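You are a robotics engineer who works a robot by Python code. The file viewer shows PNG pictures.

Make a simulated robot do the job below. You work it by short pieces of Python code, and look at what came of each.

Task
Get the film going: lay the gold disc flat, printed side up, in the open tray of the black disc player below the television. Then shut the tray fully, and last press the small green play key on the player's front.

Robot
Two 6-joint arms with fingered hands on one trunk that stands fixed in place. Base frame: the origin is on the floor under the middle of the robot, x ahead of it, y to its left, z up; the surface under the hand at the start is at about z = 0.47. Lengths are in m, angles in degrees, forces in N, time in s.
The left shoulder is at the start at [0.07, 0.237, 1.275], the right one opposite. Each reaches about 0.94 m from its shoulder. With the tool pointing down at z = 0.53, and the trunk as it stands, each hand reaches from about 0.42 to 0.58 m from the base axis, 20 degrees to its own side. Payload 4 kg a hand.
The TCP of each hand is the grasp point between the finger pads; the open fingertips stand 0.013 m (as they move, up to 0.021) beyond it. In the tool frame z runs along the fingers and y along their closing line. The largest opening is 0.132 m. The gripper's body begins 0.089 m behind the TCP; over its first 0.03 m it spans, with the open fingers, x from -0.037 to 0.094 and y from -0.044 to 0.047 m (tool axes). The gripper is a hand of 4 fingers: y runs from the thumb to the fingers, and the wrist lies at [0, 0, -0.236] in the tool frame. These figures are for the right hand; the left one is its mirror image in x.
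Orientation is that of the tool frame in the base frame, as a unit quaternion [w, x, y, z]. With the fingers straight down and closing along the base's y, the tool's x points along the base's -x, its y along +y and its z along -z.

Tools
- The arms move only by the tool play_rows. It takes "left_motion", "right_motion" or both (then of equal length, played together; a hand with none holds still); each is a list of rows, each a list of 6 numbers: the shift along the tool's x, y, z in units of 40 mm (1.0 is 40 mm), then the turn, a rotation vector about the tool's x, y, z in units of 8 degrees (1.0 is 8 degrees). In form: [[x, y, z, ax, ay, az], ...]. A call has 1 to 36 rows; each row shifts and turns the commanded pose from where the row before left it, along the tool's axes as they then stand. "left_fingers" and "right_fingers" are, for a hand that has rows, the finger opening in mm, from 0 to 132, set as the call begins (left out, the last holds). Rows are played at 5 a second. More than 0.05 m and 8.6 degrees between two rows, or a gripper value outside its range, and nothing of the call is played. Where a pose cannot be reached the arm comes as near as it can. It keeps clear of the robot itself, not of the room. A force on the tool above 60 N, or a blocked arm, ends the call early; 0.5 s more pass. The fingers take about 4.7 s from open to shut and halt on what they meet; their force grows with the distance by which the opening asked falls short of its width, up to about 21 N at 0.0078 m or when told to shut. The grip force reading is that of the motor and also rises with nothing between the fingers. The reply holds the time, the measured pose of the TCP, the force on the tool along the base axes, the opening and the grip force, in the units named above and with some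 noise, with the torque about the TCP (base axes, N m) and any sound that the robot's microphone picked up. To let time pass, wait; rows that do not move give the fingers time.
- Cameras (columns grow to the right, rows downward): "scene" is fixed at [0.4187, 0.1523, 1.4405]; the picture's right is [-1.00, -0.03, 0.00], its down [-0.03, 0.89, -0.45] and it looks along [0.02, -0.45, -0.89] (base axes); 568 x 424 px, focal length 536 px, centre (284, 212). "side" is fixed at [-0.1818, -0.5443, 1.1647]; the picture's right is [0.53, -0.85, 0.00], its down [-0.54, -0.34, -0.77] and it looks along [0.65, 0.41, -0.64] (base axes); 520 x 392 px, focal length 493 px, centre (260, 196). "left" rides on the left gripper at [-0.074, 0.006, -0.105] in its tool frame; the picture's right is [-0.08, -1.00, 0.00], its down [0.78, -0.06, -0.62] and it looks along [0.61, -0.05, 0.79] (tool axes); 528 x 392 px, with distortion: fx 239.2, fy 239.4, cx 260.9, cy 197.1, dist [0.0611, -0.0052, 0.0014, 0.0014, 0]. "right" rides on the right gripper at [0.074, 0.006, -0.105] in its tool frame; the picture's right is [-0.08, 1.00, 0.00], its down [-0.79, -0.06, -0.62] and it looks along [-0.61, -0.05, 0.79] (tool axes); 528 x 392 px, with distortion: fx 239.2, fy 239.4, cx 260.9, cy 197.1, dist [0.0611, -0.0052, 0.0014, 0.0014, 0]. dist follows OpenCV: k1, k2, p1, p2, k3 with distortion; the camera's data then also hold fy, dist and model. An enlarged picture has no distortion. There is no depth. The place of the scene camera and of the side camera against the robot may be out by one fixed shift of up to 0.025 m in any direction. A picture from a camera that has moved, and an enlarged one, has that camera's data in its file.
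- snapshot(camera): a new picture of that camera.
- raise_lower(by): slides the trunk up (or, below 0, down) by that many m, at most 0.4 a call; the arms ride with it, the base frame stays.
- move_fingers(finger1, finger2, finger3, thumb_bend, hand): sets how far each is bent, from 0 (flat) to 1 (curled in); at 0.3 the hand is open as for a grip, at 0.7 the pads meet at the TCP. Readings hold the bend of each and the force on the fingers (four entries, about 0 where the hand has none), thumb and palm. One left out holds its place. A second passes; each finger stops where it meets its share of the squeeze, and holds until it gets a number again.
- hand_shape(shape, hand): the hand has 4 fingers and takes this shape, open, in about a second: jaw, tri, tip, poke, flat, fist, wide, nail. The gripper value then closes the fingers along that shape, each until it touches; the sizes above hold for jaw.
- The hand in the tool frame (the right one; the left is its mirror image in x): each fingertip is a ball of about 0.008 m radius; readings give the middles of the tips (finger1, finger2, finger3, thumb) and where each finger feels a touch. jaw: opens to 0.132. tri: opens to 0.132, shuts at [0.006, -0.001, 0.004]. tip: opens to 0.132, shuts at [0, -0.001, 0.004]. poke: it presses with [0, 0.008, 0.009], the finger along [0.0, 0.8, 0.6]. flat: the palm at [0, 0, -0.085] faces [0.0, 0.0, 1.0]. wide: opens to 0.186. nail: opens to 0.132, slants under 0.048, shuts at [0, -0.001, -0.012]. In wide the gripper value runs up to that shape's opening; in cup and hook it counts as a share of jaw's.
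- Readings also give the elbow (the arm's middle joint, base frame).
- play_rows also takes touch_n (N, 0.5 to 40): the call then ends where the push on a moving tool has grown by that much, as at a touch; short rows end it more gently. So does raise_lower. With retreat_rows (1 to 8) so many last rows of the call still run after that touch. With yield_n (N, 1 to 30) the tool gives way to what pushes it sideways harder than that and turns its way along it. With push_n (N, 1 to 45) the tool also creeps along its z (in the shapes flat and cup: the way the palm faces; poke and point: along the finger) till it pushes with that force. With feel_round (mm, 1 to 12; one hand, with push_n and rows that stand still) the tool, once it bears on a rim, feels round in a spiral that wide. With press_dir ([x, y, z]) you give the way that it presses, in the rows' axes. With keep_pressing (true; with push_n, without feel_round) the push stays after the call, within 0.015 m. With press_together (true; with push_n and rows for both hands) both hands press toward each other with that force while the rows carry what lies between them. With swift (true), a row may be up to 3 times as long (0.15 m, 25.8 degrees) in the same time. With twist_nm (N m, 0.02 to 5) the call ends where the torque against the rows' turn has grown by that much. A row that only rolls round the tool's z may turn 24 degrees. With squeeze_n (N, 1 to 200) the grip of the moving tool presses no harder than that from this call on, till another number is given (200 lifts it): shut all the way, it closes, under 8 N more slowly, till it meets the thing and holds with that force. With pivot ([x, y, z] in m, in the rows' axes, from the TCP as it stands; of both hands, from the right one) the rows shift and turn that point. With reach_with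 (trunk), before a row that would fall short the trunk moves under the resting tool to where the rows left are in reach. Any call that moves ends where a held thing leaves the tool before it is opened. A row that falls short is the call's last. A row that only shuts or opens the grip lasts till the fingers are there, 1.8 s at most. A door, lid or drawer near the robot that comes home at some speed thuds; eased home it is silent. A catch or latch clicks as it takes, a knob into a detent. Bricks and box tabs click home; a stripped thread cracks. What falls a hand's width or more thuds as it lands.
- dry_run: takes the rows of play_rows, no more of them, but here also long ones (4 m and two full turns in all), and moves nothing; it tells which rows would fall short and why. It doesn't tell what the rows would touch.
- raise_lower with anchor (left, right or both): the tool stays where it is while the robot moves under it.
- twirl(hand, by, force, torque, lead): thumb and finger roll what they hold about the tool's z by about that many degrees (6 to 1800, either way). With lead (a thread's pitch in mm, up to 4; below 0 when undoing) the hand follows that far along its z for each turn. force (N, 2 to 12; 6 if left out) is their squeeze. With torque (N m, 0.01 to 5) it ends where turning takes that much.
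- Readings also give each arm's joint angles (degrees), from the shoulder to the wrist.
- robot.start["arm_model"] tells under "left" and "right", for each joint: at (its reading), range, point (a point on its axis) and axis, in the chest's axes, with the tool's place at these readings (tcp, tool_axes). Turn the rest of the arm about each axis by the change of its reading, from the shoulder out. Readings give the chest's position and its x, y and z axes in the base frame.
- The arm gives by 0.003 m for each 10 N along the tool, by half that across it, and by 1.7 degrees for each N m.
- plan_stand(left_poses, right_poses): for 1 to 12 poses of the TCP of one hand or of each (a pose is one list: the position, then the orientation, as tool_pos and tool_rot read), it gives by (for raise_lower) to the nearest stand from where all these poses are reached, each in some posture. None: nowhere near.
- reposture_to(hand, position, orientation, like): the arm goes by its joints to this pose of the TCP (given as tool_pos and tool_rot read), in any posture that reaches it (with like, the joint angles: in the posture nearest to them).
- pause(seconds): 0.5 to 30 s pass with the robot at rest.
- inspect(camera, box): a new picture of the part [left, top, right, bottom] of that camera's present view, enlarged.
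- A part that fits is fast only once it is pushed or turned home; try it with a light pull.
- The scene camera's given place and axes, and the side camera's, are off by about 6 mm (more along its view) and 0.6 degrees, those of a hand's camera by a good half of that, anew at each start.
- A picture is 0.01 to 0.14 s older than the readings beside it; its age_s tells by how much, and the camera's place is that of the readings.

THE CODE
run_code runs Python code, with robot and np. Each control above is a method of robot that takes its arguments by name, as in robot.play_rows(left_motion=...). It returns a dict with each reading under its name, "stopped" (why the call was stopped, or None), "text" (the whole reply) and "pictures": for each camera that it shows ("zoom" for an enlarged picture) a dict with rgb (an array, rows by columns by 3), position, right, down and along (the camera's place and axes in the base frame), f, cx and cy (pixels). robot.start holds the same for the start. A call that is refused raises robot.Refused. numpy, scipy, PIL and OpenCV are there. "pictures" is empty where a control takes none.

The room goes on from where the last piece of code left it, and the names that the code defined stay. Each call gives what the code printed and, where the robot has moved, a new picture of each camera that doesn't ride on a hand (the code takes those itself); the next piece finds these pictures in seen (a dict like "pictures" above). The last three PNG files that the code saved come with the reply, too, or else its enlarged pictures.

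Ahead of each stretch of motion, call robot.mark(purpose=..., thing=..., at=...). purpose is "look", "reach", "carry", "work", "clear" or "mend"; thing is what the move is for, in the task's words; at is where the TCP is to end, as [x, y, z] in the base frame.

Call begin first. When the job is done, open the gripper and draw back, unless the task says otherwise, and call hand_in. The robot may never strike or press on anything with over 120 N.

Request:
begin()

```text
The code runs in /workdir/runs/start0.
time: 0.0
left_tool_pos: [0.4586, 0.2364, 0.7535]
left_tool_rot: [-0.001, 0.0, 1.0, 0.0]
left_wrist_force: [0.5, 0.9, -0.1]
left_wrist_torque: [-0.02, -0.03, 0.04]
left_opening: 0.132
left_grip_force: 0.0
left_shape: jaw
left_bend: [0.3, 0.3, 0.3, 0.3]
left_finger forces: [0.1, 0.0, 0.0, 0.0, 0.0, 0.1]
left_fingertips: [[-0.0232, 0.0738, 0.0049], [-0.0005, 0.0744, 0.0057], [0.0232, 0.0746, 0.005], [0.0001, -0.076, 0.0038]]
left_joint angles: [3.5, 0.0, 0.0, 103.7, 0.0, -107.1, 90.0]
left_elbow: [0.1251, 0.2368, 0.9186]
right_tool_pos: [0.3149, -0.4622, 0.7524]
right_tool_rot: [0.0, 0.0, 1.0, 0.0]
right_wrist_force: [-0.1, 0.5, 0.9]
right_wrist_torque: [0.03, 0.0, -0.06]
right_opening: 0.1317
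right_grip_force: 0.0
right_shape: jaw
right_bend: [0.3, 0.3, 0.3, 0.3]
right_finger forces: [0.0, 0.0, 0.1, 0.0, 0.1, 0.0]
right_fingertips: [[0.0223, 0.0744, 0.005], [0.0002, 0.0741, 0.005], [-0.0228, 0.0739, 0.0051], [-0.0002, -0.0745, 0.0032]]
right_joint angles: [-31.8, 63.3, 0.0, 113.1, 53.7, -70.5, -68.2]
right_elbow: [0.012, -0.5569, 1.1213]
trunk travel left (down, up): [-0.757, 0.183]
chest position: [0.0, 0.0001, 1.2751]
chest axes: [[1.0, 0.0002, -0.0002], [-0.0002, 1.0, 0.0001], [0.0002, -0.0001, 1.0]]
at 0 s; pictures: scene, side
```

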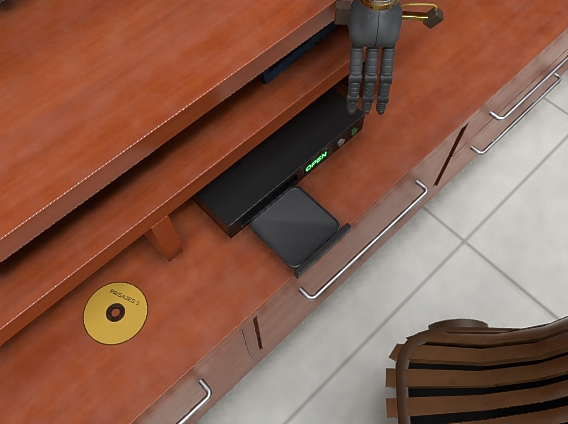

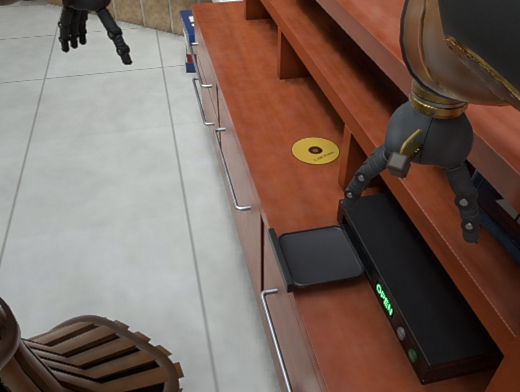

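```python
import numpy as np, cv2
from PIL import Image
print(robot.start.keys())
print(robot.start['arm_model'])
P=robot.start['pictures']
for k,v in P.items():
    print(k,{a:b for a,b in v.items() if a!='rgb'})
def save(n,rgb,s=1):
    im=Image.fromarray(np.asarray(rgb).astype(np.uint8))
    if s!=1: im=im.resize((int(im.width*s),int(im.height*s)),Image.LANCZOS)
    im.save(n)
z1=robot.inspect(camera='scene',box=[60,250,190,370])['pictures']['zoom']
z2=robot.inspect(camera='scene',box=[215,160,375,290])['pictures']['zoom']
z3=robot.inspect(camera='side',box=[250,190,400,310])['pictures']['zoom']
for i,z in enumerate([z1,z2,z3]):
    print(z['rgb'].shape,{a:b for a,b in z.items() if a!='rgb'})
    save(f'z{i}.png',z['rgb'])
```

```text
dict_keys(['stopped', 'text', 'time', 'left_tool_pos', 'left_tool_rot', 'left_wrist_force', 'left_wrist_torque', 'left_opening', 'left_grip_force', 'left_shape', 'left_bend', 'left_finger forces', 'left_fingertips', 'left_joint angles', 'left_elbow', 'right_tool_pos', 'right_tool_rot', 'right_wrist_force', 'right_wrist_torque', 'right_opening', 'right_grip_force', 'right_shape', 'right_bend', 'right_finger forces', 'right_fingertips', 'right_joint angles', 'right_elbow', 'trunk travel left (down, up)', 'chest position', 'chest axes', 'pictures', 'arm_model'])
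{'left': {'at': [3.46, 0.0, 0.0, 103.65, 0.0, -107.1, 90.0], 'range': [[-66.0, 170.0], [-23.0, 147.0], [0.0, 0.0], [2.0, 144.0], [-164.0, 164.0], [-115.0, 115.0], [-172.0, 172.0]], 'point': [[0.0697, 0.1639, 0.0002], [0.0697, 0.2368, 0.0002], [0.0762, 0.2368, -0.1071], [0.1226, 0.2368, -0.3556], [0.2363, 0.2368, -0.3533], [0.4583, 0.2368, -0.2849], [0.4583, 0.2368, -0.3399]], 'axis': [[0.0, -1.0, 0.0001], [0.9982, 0.0, 0.0605], [0.0, 0.0, 0.0], [0.0, -1.0, 0.0], [-0.9557, 0.0, -0.2944], [0.0, -1.0, 0.0], [-0.0003, 0.0, 1.0]], 'slides': [False, False, False, False, False, False, False], 'tcp': [0.4584, 0.2368, -0.5213], 'tool_axes': [[-1.0, 0.0, -0.0003], [0.0, 1.0, 0.0], [0.0003, 0.0, -1.0]]}, 'right': {'at': [-31.78, 63.29, 0.0, 113.15, 53.69, -70.5, -68.16], 'range': [[-66.0, 170.0], [-23.0, 147.0], [0.0, 0.0], [2.0, 144.0], [-164.0, 164.0], [-115.0, 115.0], [-172.0, 172.0]], 'point': [[0.0697, -0.1637, 0.0003], [0.0697, -0.2366, 0.0003], [0.0443, -0.3327, -0.0408], [0.0115, -0.5568, -0.1531], [0.1108, -0.5441, -0.2071], [0.314, -0.4625, -0.2846], [0.314, -0.4625, -0.3396]], 'axis': [[0.0, -1.0, 0.0001], [-0.8502, 0.0, 0.5265], [0.0, 0.0, 0.0], [0.4703, -0.4494, 0.7595], [0.8748, 0.3512, -0.3339], [0.3725, -0.928, -0.0001], [-0.0001, 0.0, -1.0]], 'slides': [False, False, False, False, False, False, False], 'tcp': [0.3139, -0.4625, -0.521], 'tool_axes': [[-1.0, -0.0005, 0.0001], [-0.0005, 1.0, 0.0], [-0.0001, 0.0, -1.0]]}}
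scene {'position': array([0.4187, 0.1523, 1.4405]), 'right': array([-0.9994, -0.0344,  0.    ]), 'down': array([-0.0307,  0.8917, -0.4515]), 'along': array([ 0.0155, -0.4512, -0.8923]), 'f': 536.1, 'cx': 284.0, 'cy': 212.0, 'age_s': 0.107}
right {'position': array([ 0.2404, -0.4566,  0.859 ]), 'right': array([7.71e-02, 9.97e-01, 6.00e-04]), 'down': array([ 0.7851, -0.0612,  0.6164]), 'along': array([ 0.6146, -0.047 , -0.7875]), 'f': 239.2, 'cx': 260.9, 'cy': 197.1, 'fy': 239.4, 'dist': array([ 0.0611, -0.0052,  0.0014,  0.0014,  0.    ]), 'model': 'radial', 'age_s': 0.1}
left {'position': array([0.5344, 0.2419, 0.8565]), 'right': array([ 7.70e-02, -9.97e-01, -6.00e-04]), 'down': array([-0.7851, -0.061 ,  0.6163]), 'along': array([-0.6146, -0.047 , -0.7875]), 'f': 239.2, 'cx': 260.9, 'cy': 197.1, 'fy': 239.4, 'dist': array([ 0.0611, -0.0052,  0.0014,  0.0014,  0.    ]), 'model': 'radial', 'age_s': 0.08}
side {'position': array([-0.1818, -0.5443,  1.1647]), 'right': array([ 0.5324, -0.8465,  0.    ]), 'down': array([-0.538 , -0.3384, -0.7721]), 'along': array([ 0.6535,  0.4111, -0.6355]), 'f': 492.7, 'cx': 260.0, 'cy': 196.0, 'age_s': 0.1}
(424, 568, 3) {'position': array([0.4187, 0.1523, 1.4405]), 'right': array([-0.9994, -0.0344,  0.    ]), 'down': array([-0.0307,  0.8917, -0.4515]), 'along': array([ 0.0155, -0.4512, -0.8923]), 'f': 1894.2, 'cx': 845.8, 'cy': -134.3, 'age_s': 0.107}
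(424, 568, 3) {'position': array([0.4187, 0.1523, 1.4405]), 'right': array([-0.9994, -0.0344,  0.    ]), 'down': array([-0.0307,  0.8917, -0.4515]), 'along': array([ 0.0155, -0.4512, -0.8923]), 'f': 1748.5, 'cx': 248.1, 'cy': 169.6, 'age_s': 0.107}
(392, 520, 3) {'position': array([-0.1818, -0.5443,  1.1647]), 'right': array([ 0.5324, -0.8465,  0.    ]), 'down': array([-0.538 , -0.3384, -0.7721]), 'along': array([ 0.6535,  0.4111, -0.6355]), 'f': 1609.6, 'cx': 47.7, 'cy': 19.6, 'age_s': 0.1}
at 0 s; pictures: z0.png, z1.png, z2.png
```

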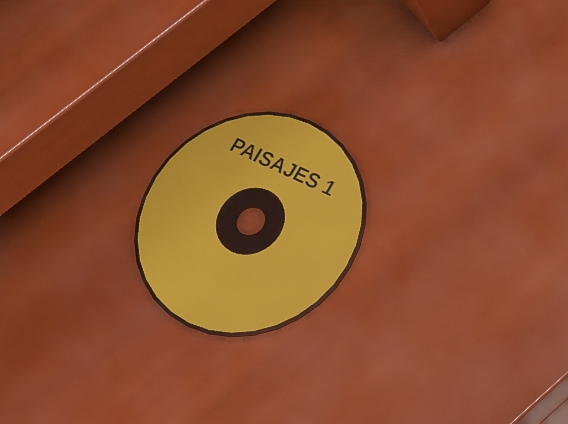

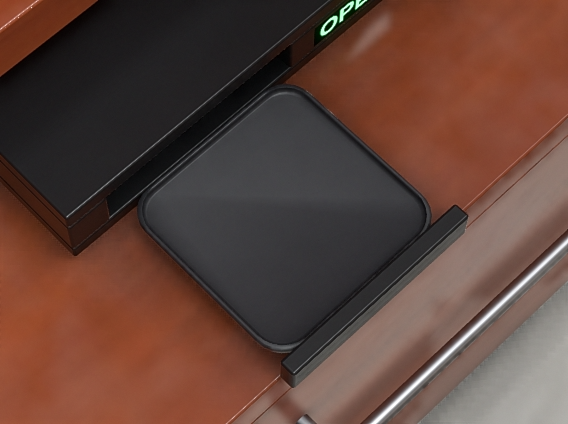

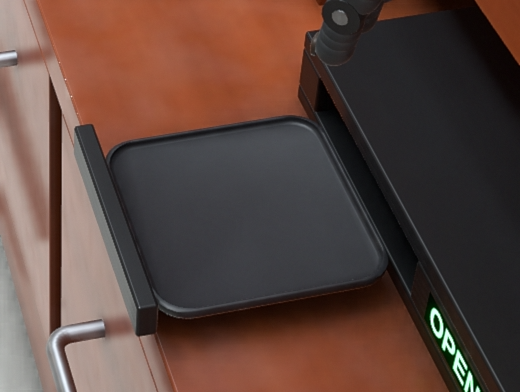

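```python
save('r.png',P['right']['rgb'],2); save('l.png',P['left']['rgb'],2)
z4=robot.inspect(camera='side',box=[360,270,460,392])['pictures']['zoom']
save('z4.png',z4['rgb'],2)
print({a:b for a,b in z4.items() if a!='rgb'})
```

```text
{'position': array([-0.1818, -0.5443,  1.1647]), 'right': array([ 0.5324, -0.8465,  0.    ]), 'down': array([-0.538 , -0.3384, -0.7721]), 'along': array([ 0.6535,  0.4111, -0.6355]), 'f': 1583.2, 'cx': -222.0, 'cy': -237.8, 'age_s': 0.1}
at 0 s; pictures: r.png, l.png, z4.png
```

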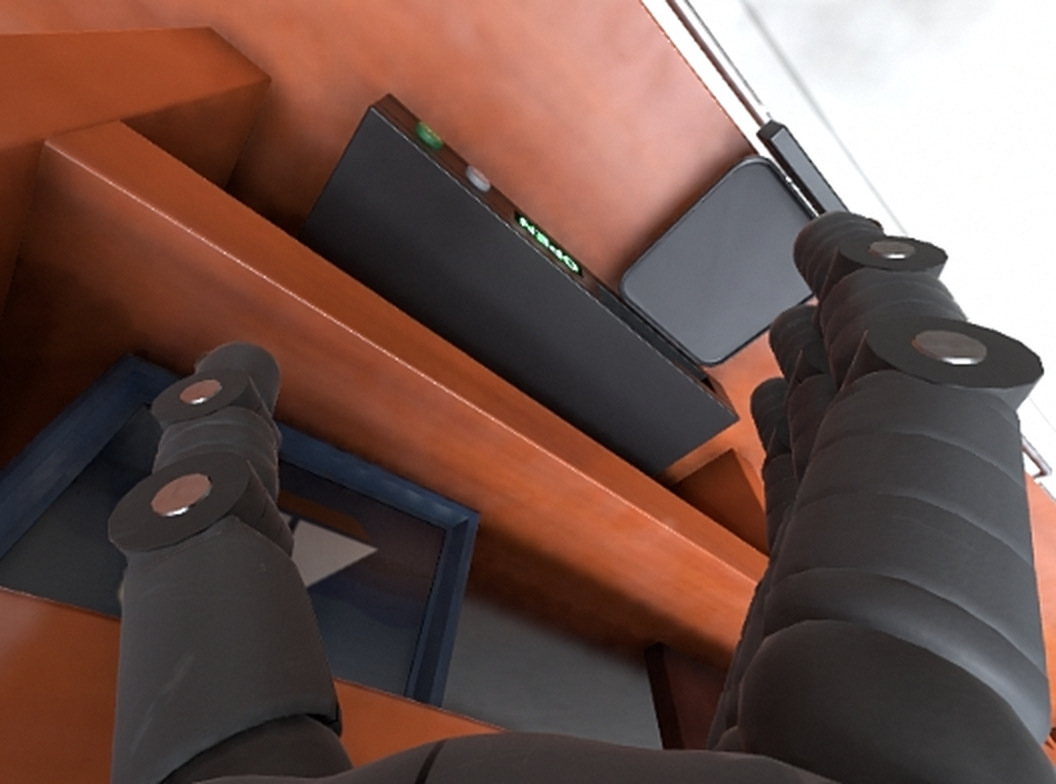

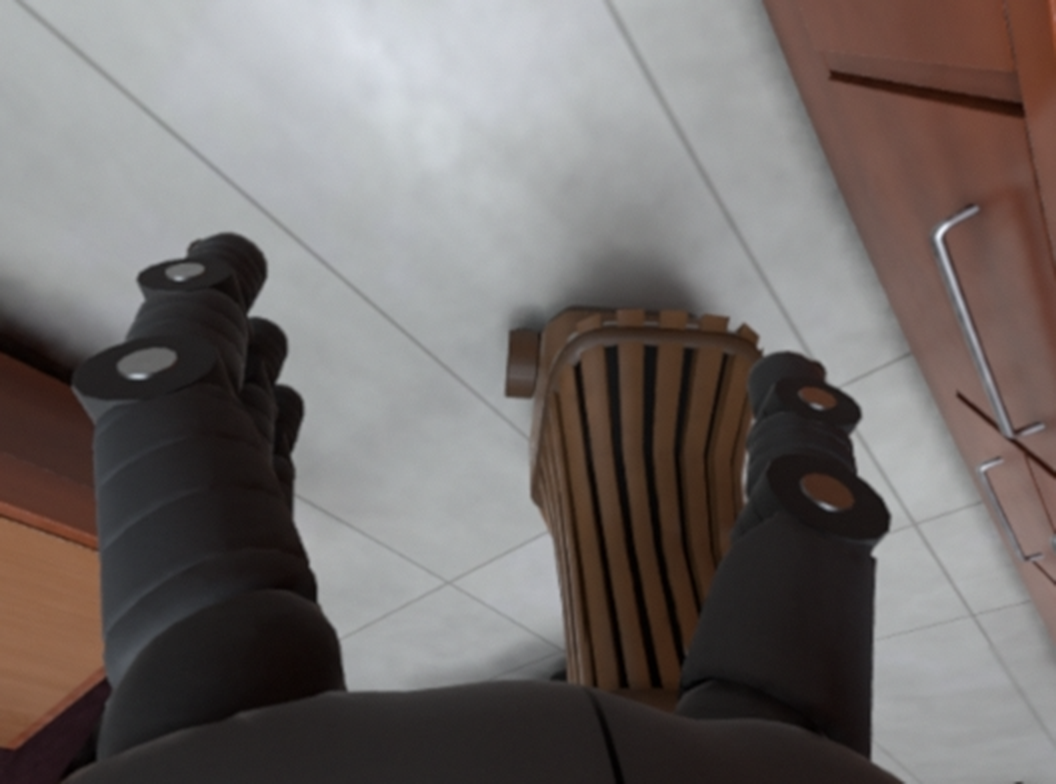

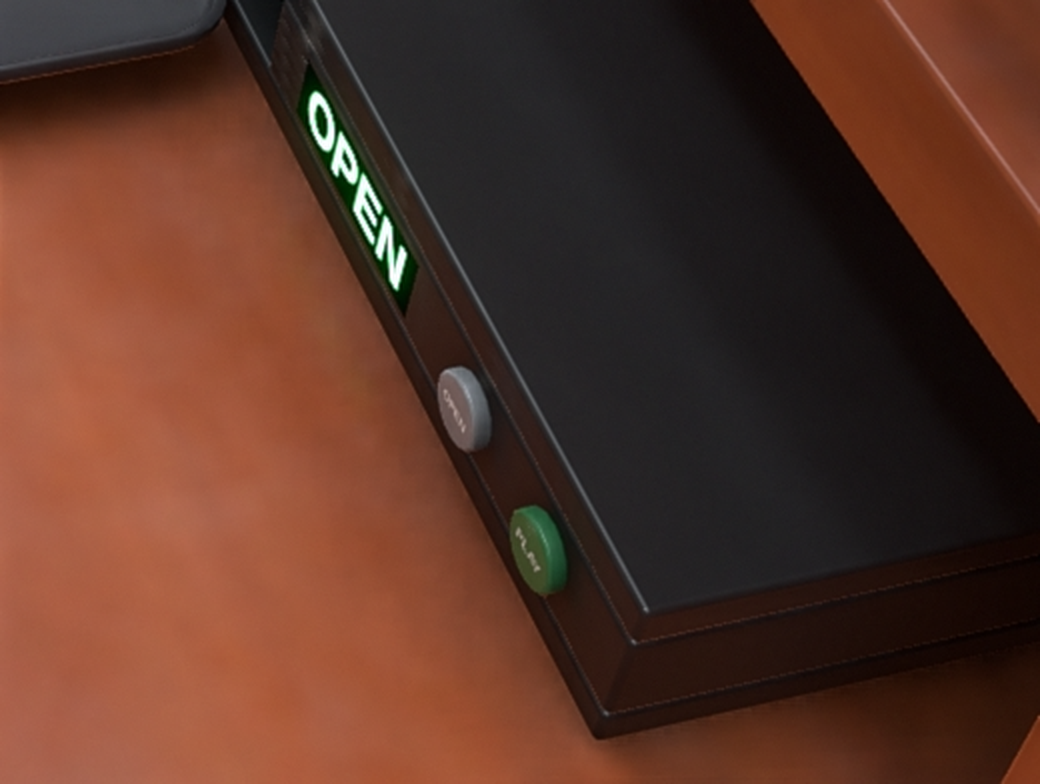

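```python
from scipy.spatial.transform import Rotation as Rot
def ray(c,u,v):
    if 'dist' in c and c['dist'] is not None:
        K=np.array([[c['f'],0,c['cx']],[0,c.get('fy',c['f']),c['cy']],[0,0,1]],float)
        x,y=cv2.undistortPoints(np.array([[[u,v]]],float),K,np.array(c['dist'],float))[0,0]
    else:
        x,y=(u-c['cx'])/c['f'],(v-c['cy'])/c['f']
    d=np.array(c['along'])+x*np.array(c['right'])+y*np.array(c['down'])
    return np.array(c['position'],float),d/np.linalg.norm(d)
def onz(c,u,v,z):
    o,d=ray(c,u,v); return o+d*(z-o[2])/d[2]
def proj(c,p):
    q=np.array(p)-c['position']; X=np.array([q@c['right'],q@c['down'],q@c['along']])
    if 'dist' in c and c['dist'] is not None:
        K=np.array([[c['f'],0,c['cx']],[0,c.get('fy',c['f']),c['cy']],[0,0,1]],float)
        return cv2.projectPoints(X[None],np.zeros(3),np.zeros(3),K,np.array(c['dist'],float))[0][0,0]
    return np.array([c['cx']+c['f']*X[0]/X[2],c['cy']+c['f']*X[1]/X[2]])
def tri(*rs):
    A=np.zeros((3,3));b=np.zeros(3)
    for o,d in rs:
        M=np.eye(3)-np.outer(d,d);A+=M;b+=M@o
    p=np.linalg.solve(A,b)
    return p,[float(np.linalg.norm(np.cross(p-o,d))) for o,d in rs]
np.set_printoptions(precision=4,suppress=True)
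S,D,R=P['scene'],P['side'],P['right']
print('disc',tri(ray(z1,250.5,221),ray(D,315.5,150.5)))
print('disc z .47',onz(z1,250.5,221,.47),onz(D,315.5,150.5,.47))
for uv in [(135,240),(367,205),(268,112),(235,336)]: print(onz(z1,*uv,.47))
print('player top left corner',tri(ray(z2,67,219),ray(z3,307,33),ray(R,738/2,418/2)))
print(tri(ray(z2,67,219),ray(z3,307,33)))
print('player top right corner',tri(ray(z4,647/2,611/2),ray(R,371/2,107/2)))
print('player bottom right corner',tri(ray(z4,598/2,739/2),ray(R,389/2,93/2)))
print('play',tri(ray(z4,530/2,552/2),ray(S,354.5,131),ray(R,432/2,131/2)))
print('tray front corner',tri(ray(z2,467,214),ray(z3,136,306)),tri(ray(z2,293,375),ray(z3,75,127)))
# fingertips
def q2R(q): return Rot.from_quat([q[1],q[2],q[3],q[0]]).as_matrix()
def R2q(M):
    q=Rot.from_matrix(M).as_quat(); return [q[3],q[0],q[1],q[2]]
st=robot.start
for h in ['right','left']:
    Rm=q2R(st[h+'_tool_rot'])
    for t in st[h+'_fingertips']:
        p=np.array(st[h+'_tool_pos'])+Rm@np.array(t)
        print(h,p,proj(S,p),proj(D,p))
za=robot.inspect(camera='scene',box=[320,70,410,150])['pictures']['zoom']
zb=robot.inspect(camera='side',box=[330,150,500,260])['pictures']['zoom']
zc=robot.inspect(camera='side',box=[45,0,145,75])['pictures']['zoom']
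for n,z,h in [('a',za,'right'),('b',zb,'right'),('c',zc,'left')]:
    im=cv2.resize(z['rgb'],None,fx=2,fy=2,interpolation=cv2.INTER_CUBIC)
    Rm=q2R(st[h+'_tool_rot'])
    for t in st[h+'_fingertips']:
        p=np.array(st[h+'_tool_pos'])+Rm@np.array(t)
        u,v=proj(z,p)*2
        cv2.circle(im,(int(u),int(v)),int(2*z['f']*0.008/np.linalg.norm(p-z['position'])),(0,255,255),1)
    save(f'z{n}.png',im)
```

```text
disc (array([ 0.7409, -0.1203,  0.4787]), [0.004616447468525867, 0.004616447468525722])
disc z .47 [ 0.7404 -0.119   0.47  ] [ 0.7579 -0.117   0.47  ]
[ 0.7988 -0.1068  0.47  ]
[ 0.6806 -0.1297  0.47  ]
[ 0.7415 -0.1791  0.47  ]
[ 0.7377 -0.059   0.47  ]
player top left corner (array([ 0.5416, -0.2779,  0.5273]), [0.004997008587134169, 0.0046109145293768816, 0.005543922567548074])
(array([ 0.5394, -0.2746,  0.5318]), [0.00311511705174321, 0.003115117051743304])
player top right corner (array([ 0.276 , -0.5442,  0.5348]), [0.002492525508666678, 0.002492525508666717])
player bottom right corner (array([ 0.2751, -0.5446,  0.4827]), [0.0025423927955529556, 0.002542392795552973])
play (array([ 0.2938, -0.5158,  0.5096]), [0.0017646978135224677, 0.0012785256333699016, 0.00288468801306959])
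tray front corner (array([ 0.307 , -0.2896,  0.5198]), [0.0011428816334881282, 0.0011428816334882034]) (array([ 0.4072, -0.1895,  0.5162]), [0.0028350766436476015, 0.002835076643647693])
right [ 0.2926 -0.3878  0.7474] [374.1219 109.2904] [352.5179 206.7935]
right [ 0.3147 -0.3881  0.7474] [360.3207 108.7582] [359.5491 197.6745]
right [ 0.3377 -0.3883  0.7473] [345.9686 108.3   ] [366.4594 188.6289]
right [ 0.3151 -0.5367  0.7492] [357.6548  38.8729] [474.8574 238.3724]
left [0.4818 0.3102 0.7486] [216.8999 654.1568] [86.2648 43.4729]
left [0.4591 0.3108 0.7478] [239.1133 655.6565] [77.9034 47.3873]
left [0.4354 0.311  0.7485] [262.2654 657.1281] [68.8869 50.9229]
left [0.4585 0.1604 0.7497] [248.9974 489.8531] [130.4015  62.9088]
at 0 s; pictures: za.png, zb.png, zc.png
```

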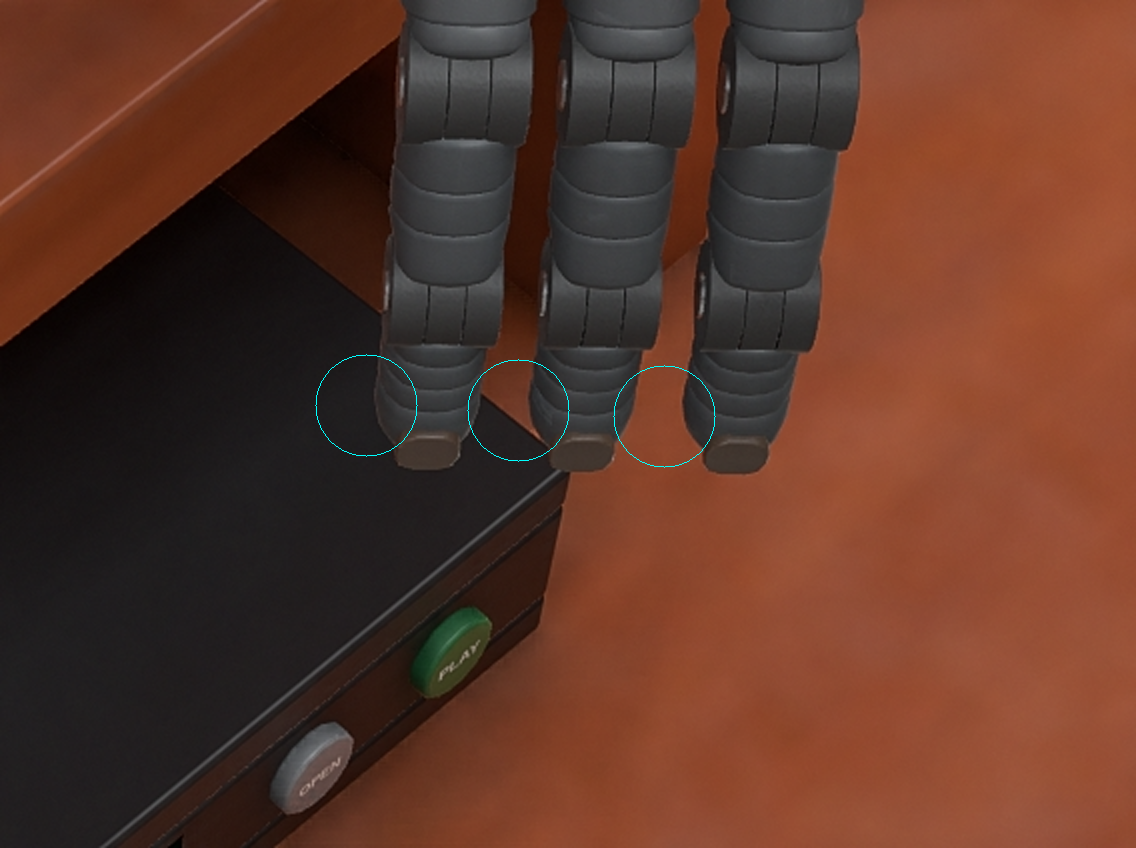

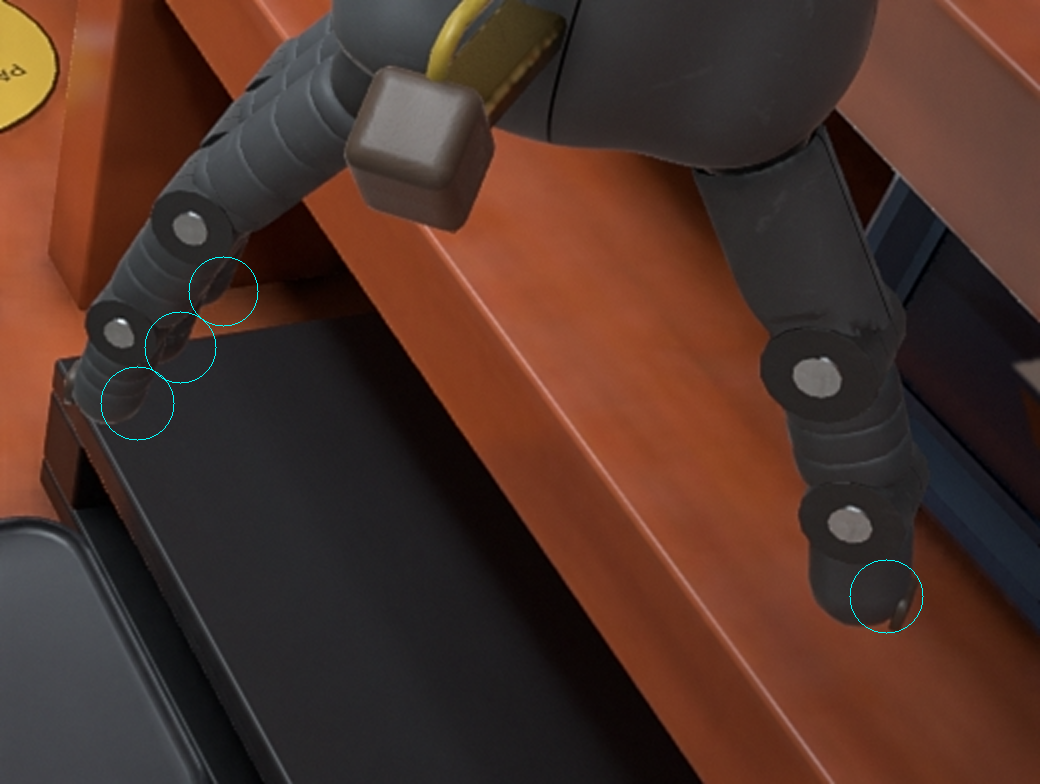

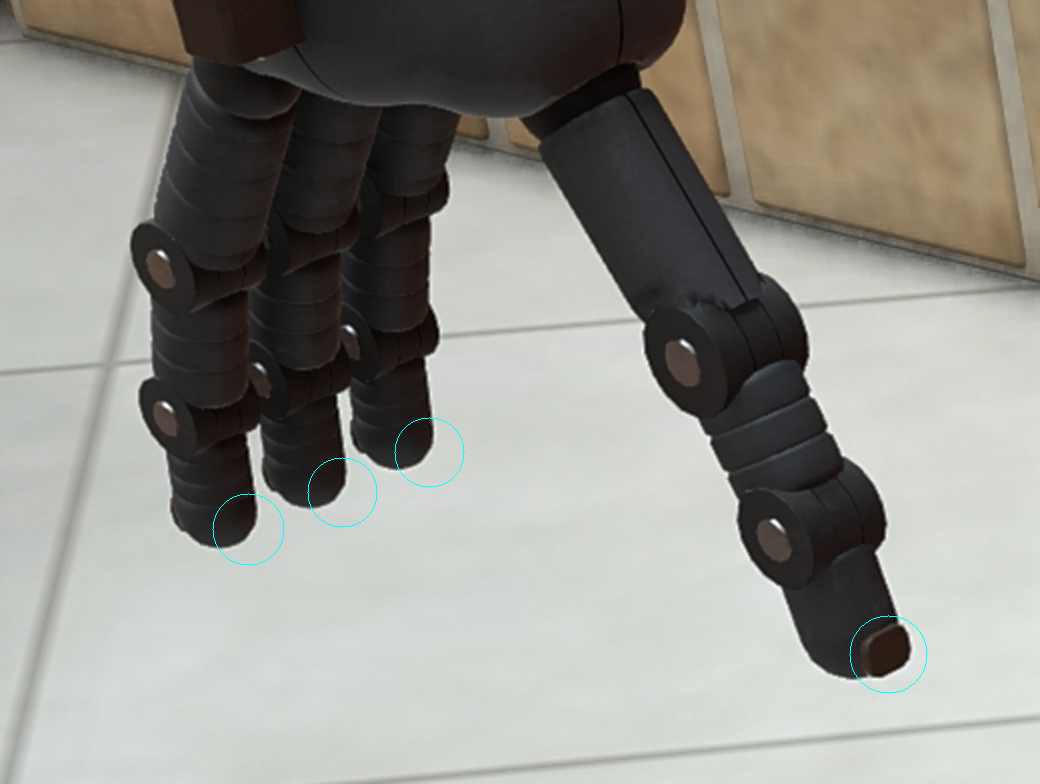

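```python
d1=robot.inspect(camera='side',box=[280,125,350,177])['pictures']['zoom']
d2=robot.inspect(camera='scene',box=[70,278,162,348])['pictures']['zoom']
d3=robot.inspect(camera='side',box=[440,195,500,250])['pictures']['zoom']
save('d1.png',d1['rgb'],2);save('d2.png',d2['rgb'],2);save('d3.png',np.clip((d3['rgb']/255.)**0.6*255,0,255),2)
```

```text
at 0 s; pictures: d1.png, d2.png, d3.png
```

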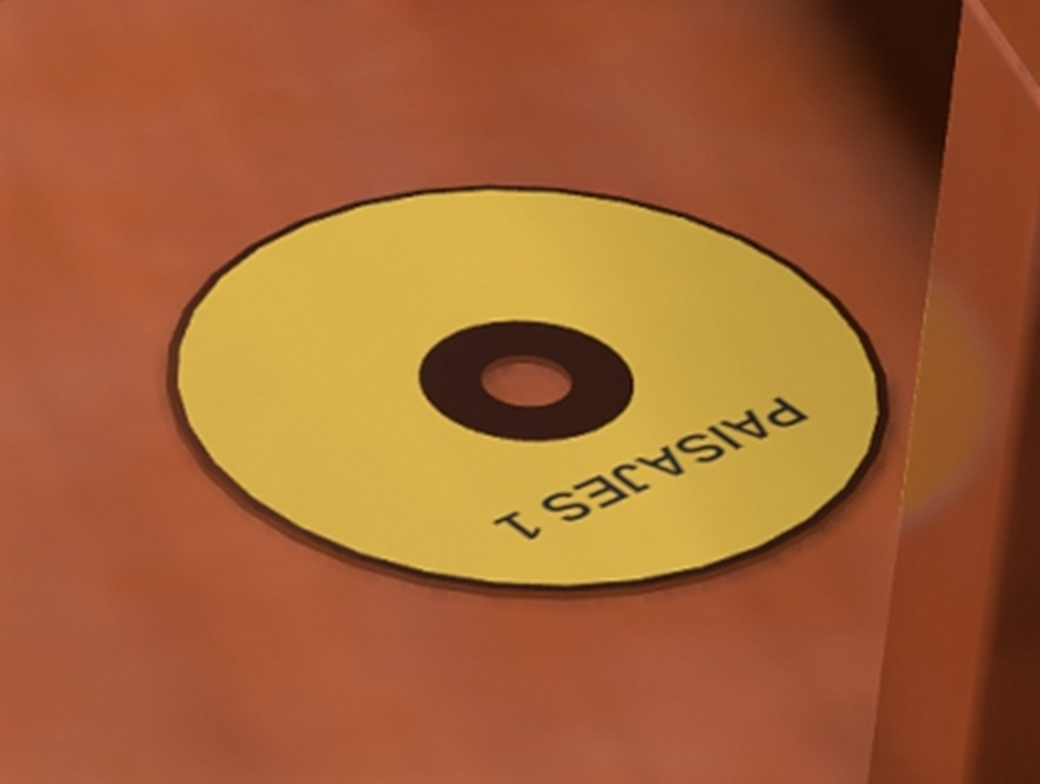

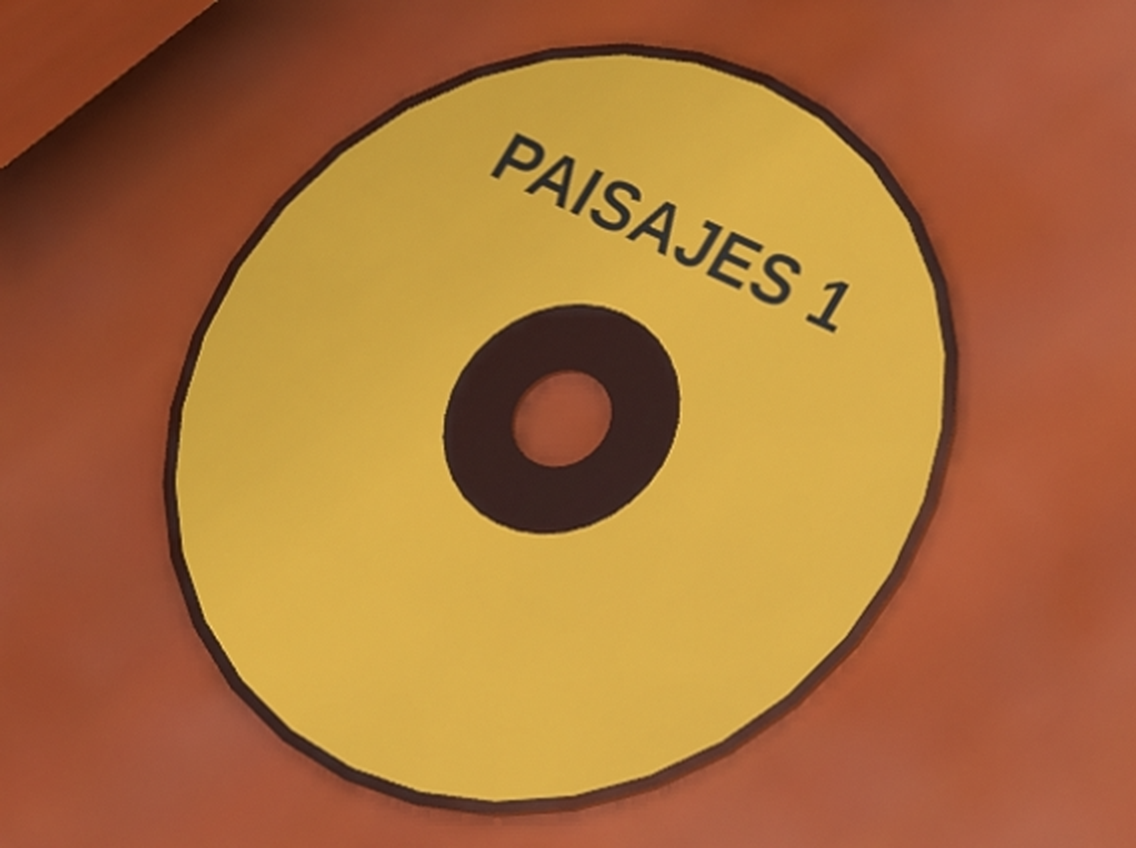

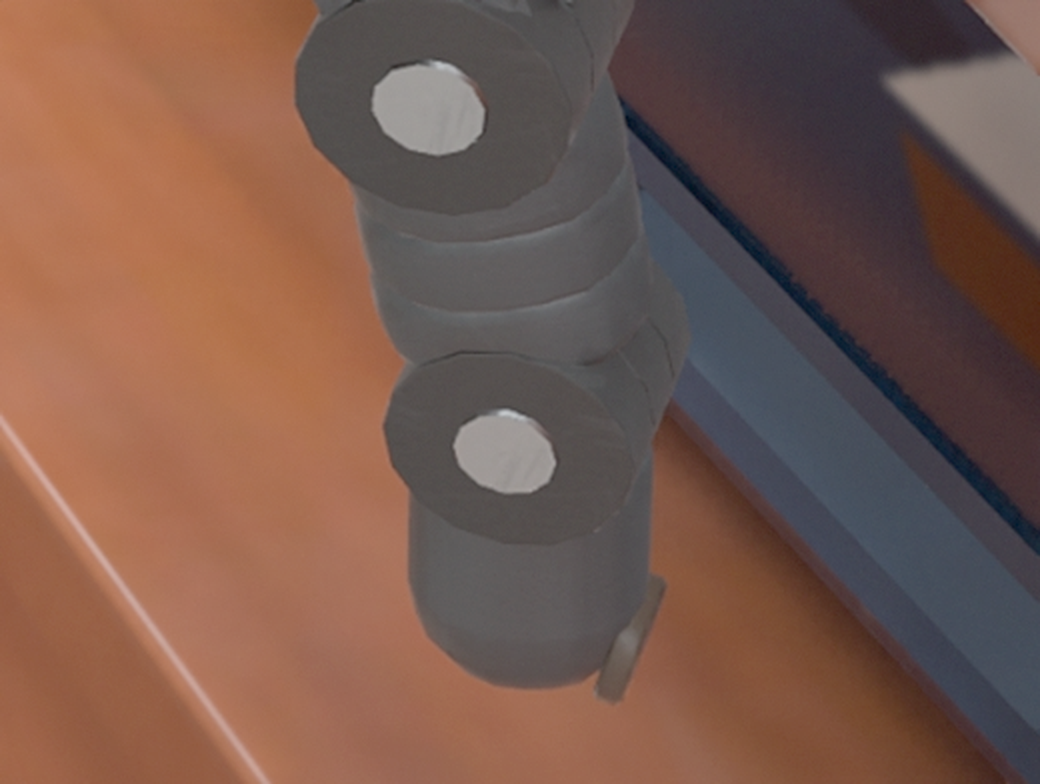

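```python
def zoom(cam,box,name=None,g=1.0,s=2):
    z=robot.inspect(camera=cam,box=[int(b) for b in box])['pictures']['zoom']
    if name: save(name,np.clip((z['rgb']/255.)**g*255,0,255),s)
    return z
r1=zoom('right',[165,30,300,140],'r1.png',0.7)
r2=zoom('right',[290,50,450,225],'r2.png',0.7)
s2=zoom('scene',[215,160,375,290],'s2.png',0.6)
```

```text
at 0 s; pictures: r1.png, r2.png, s2.png
```

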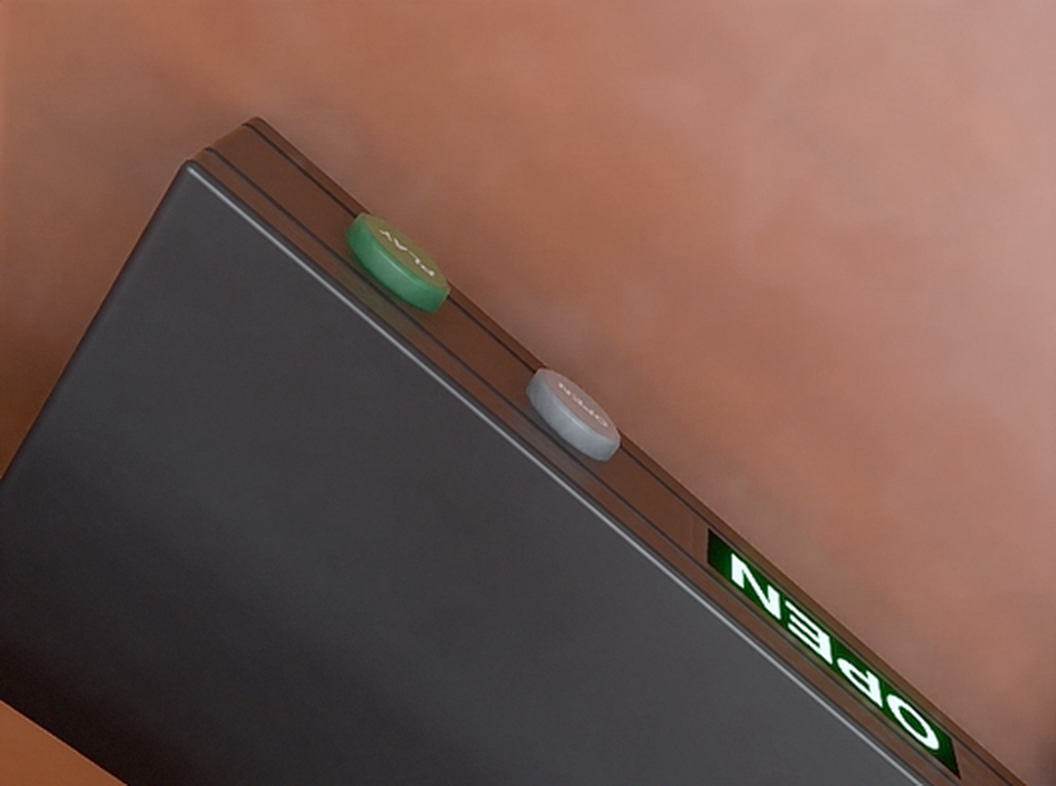

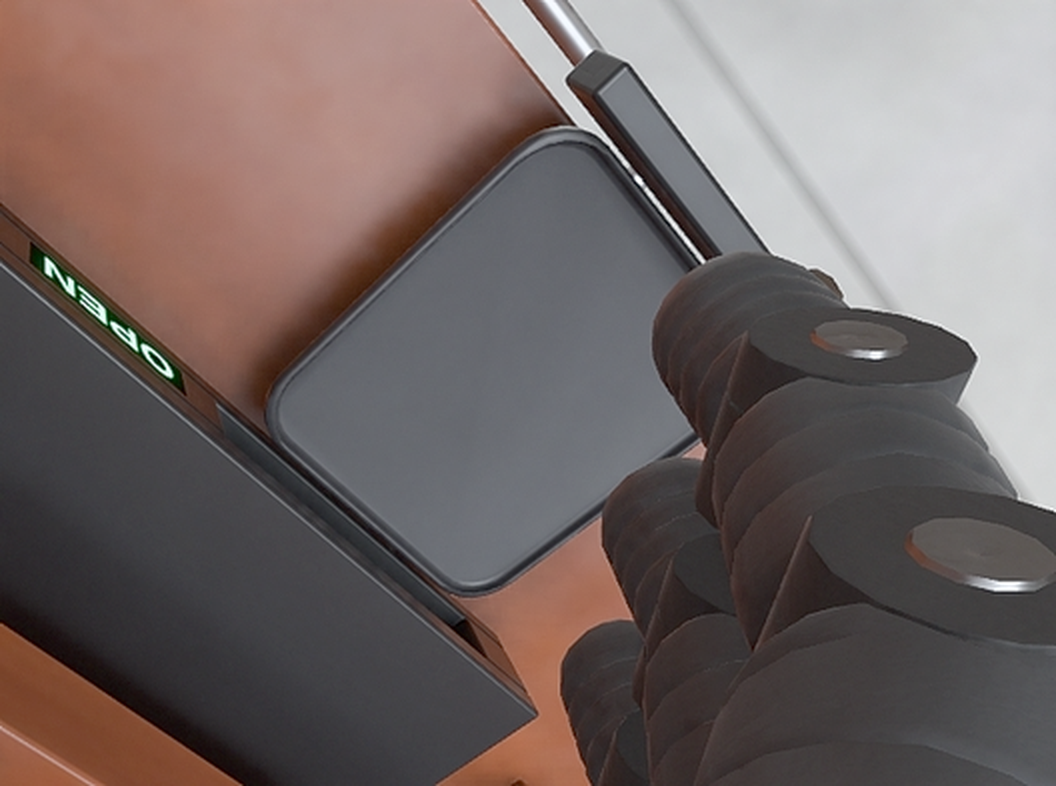

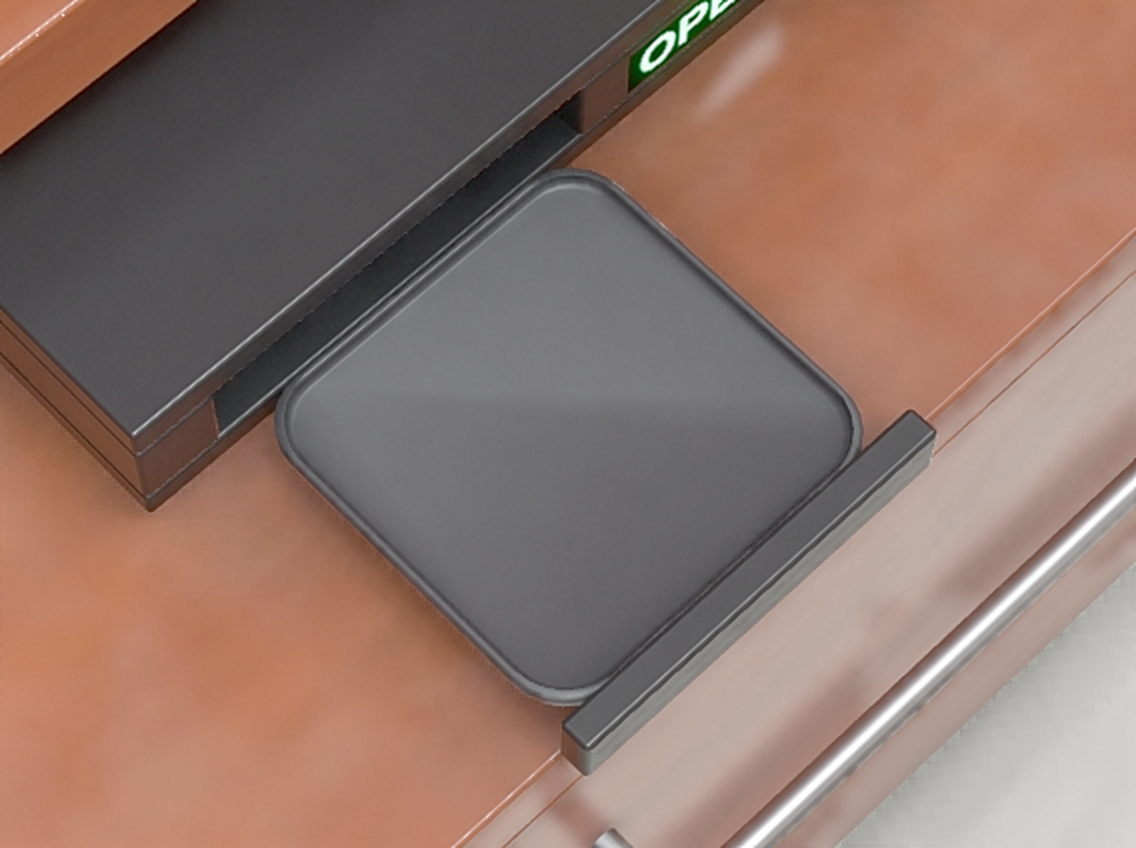

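```python
s3=zoom('side',[250,190,400,310],'s3.png',0.6)
save('S.png',S['rgb'],2);save('D.png',D['rgb'],2)
```

```text
at 0 s; pictures: s3.png, S.png, D.png
```

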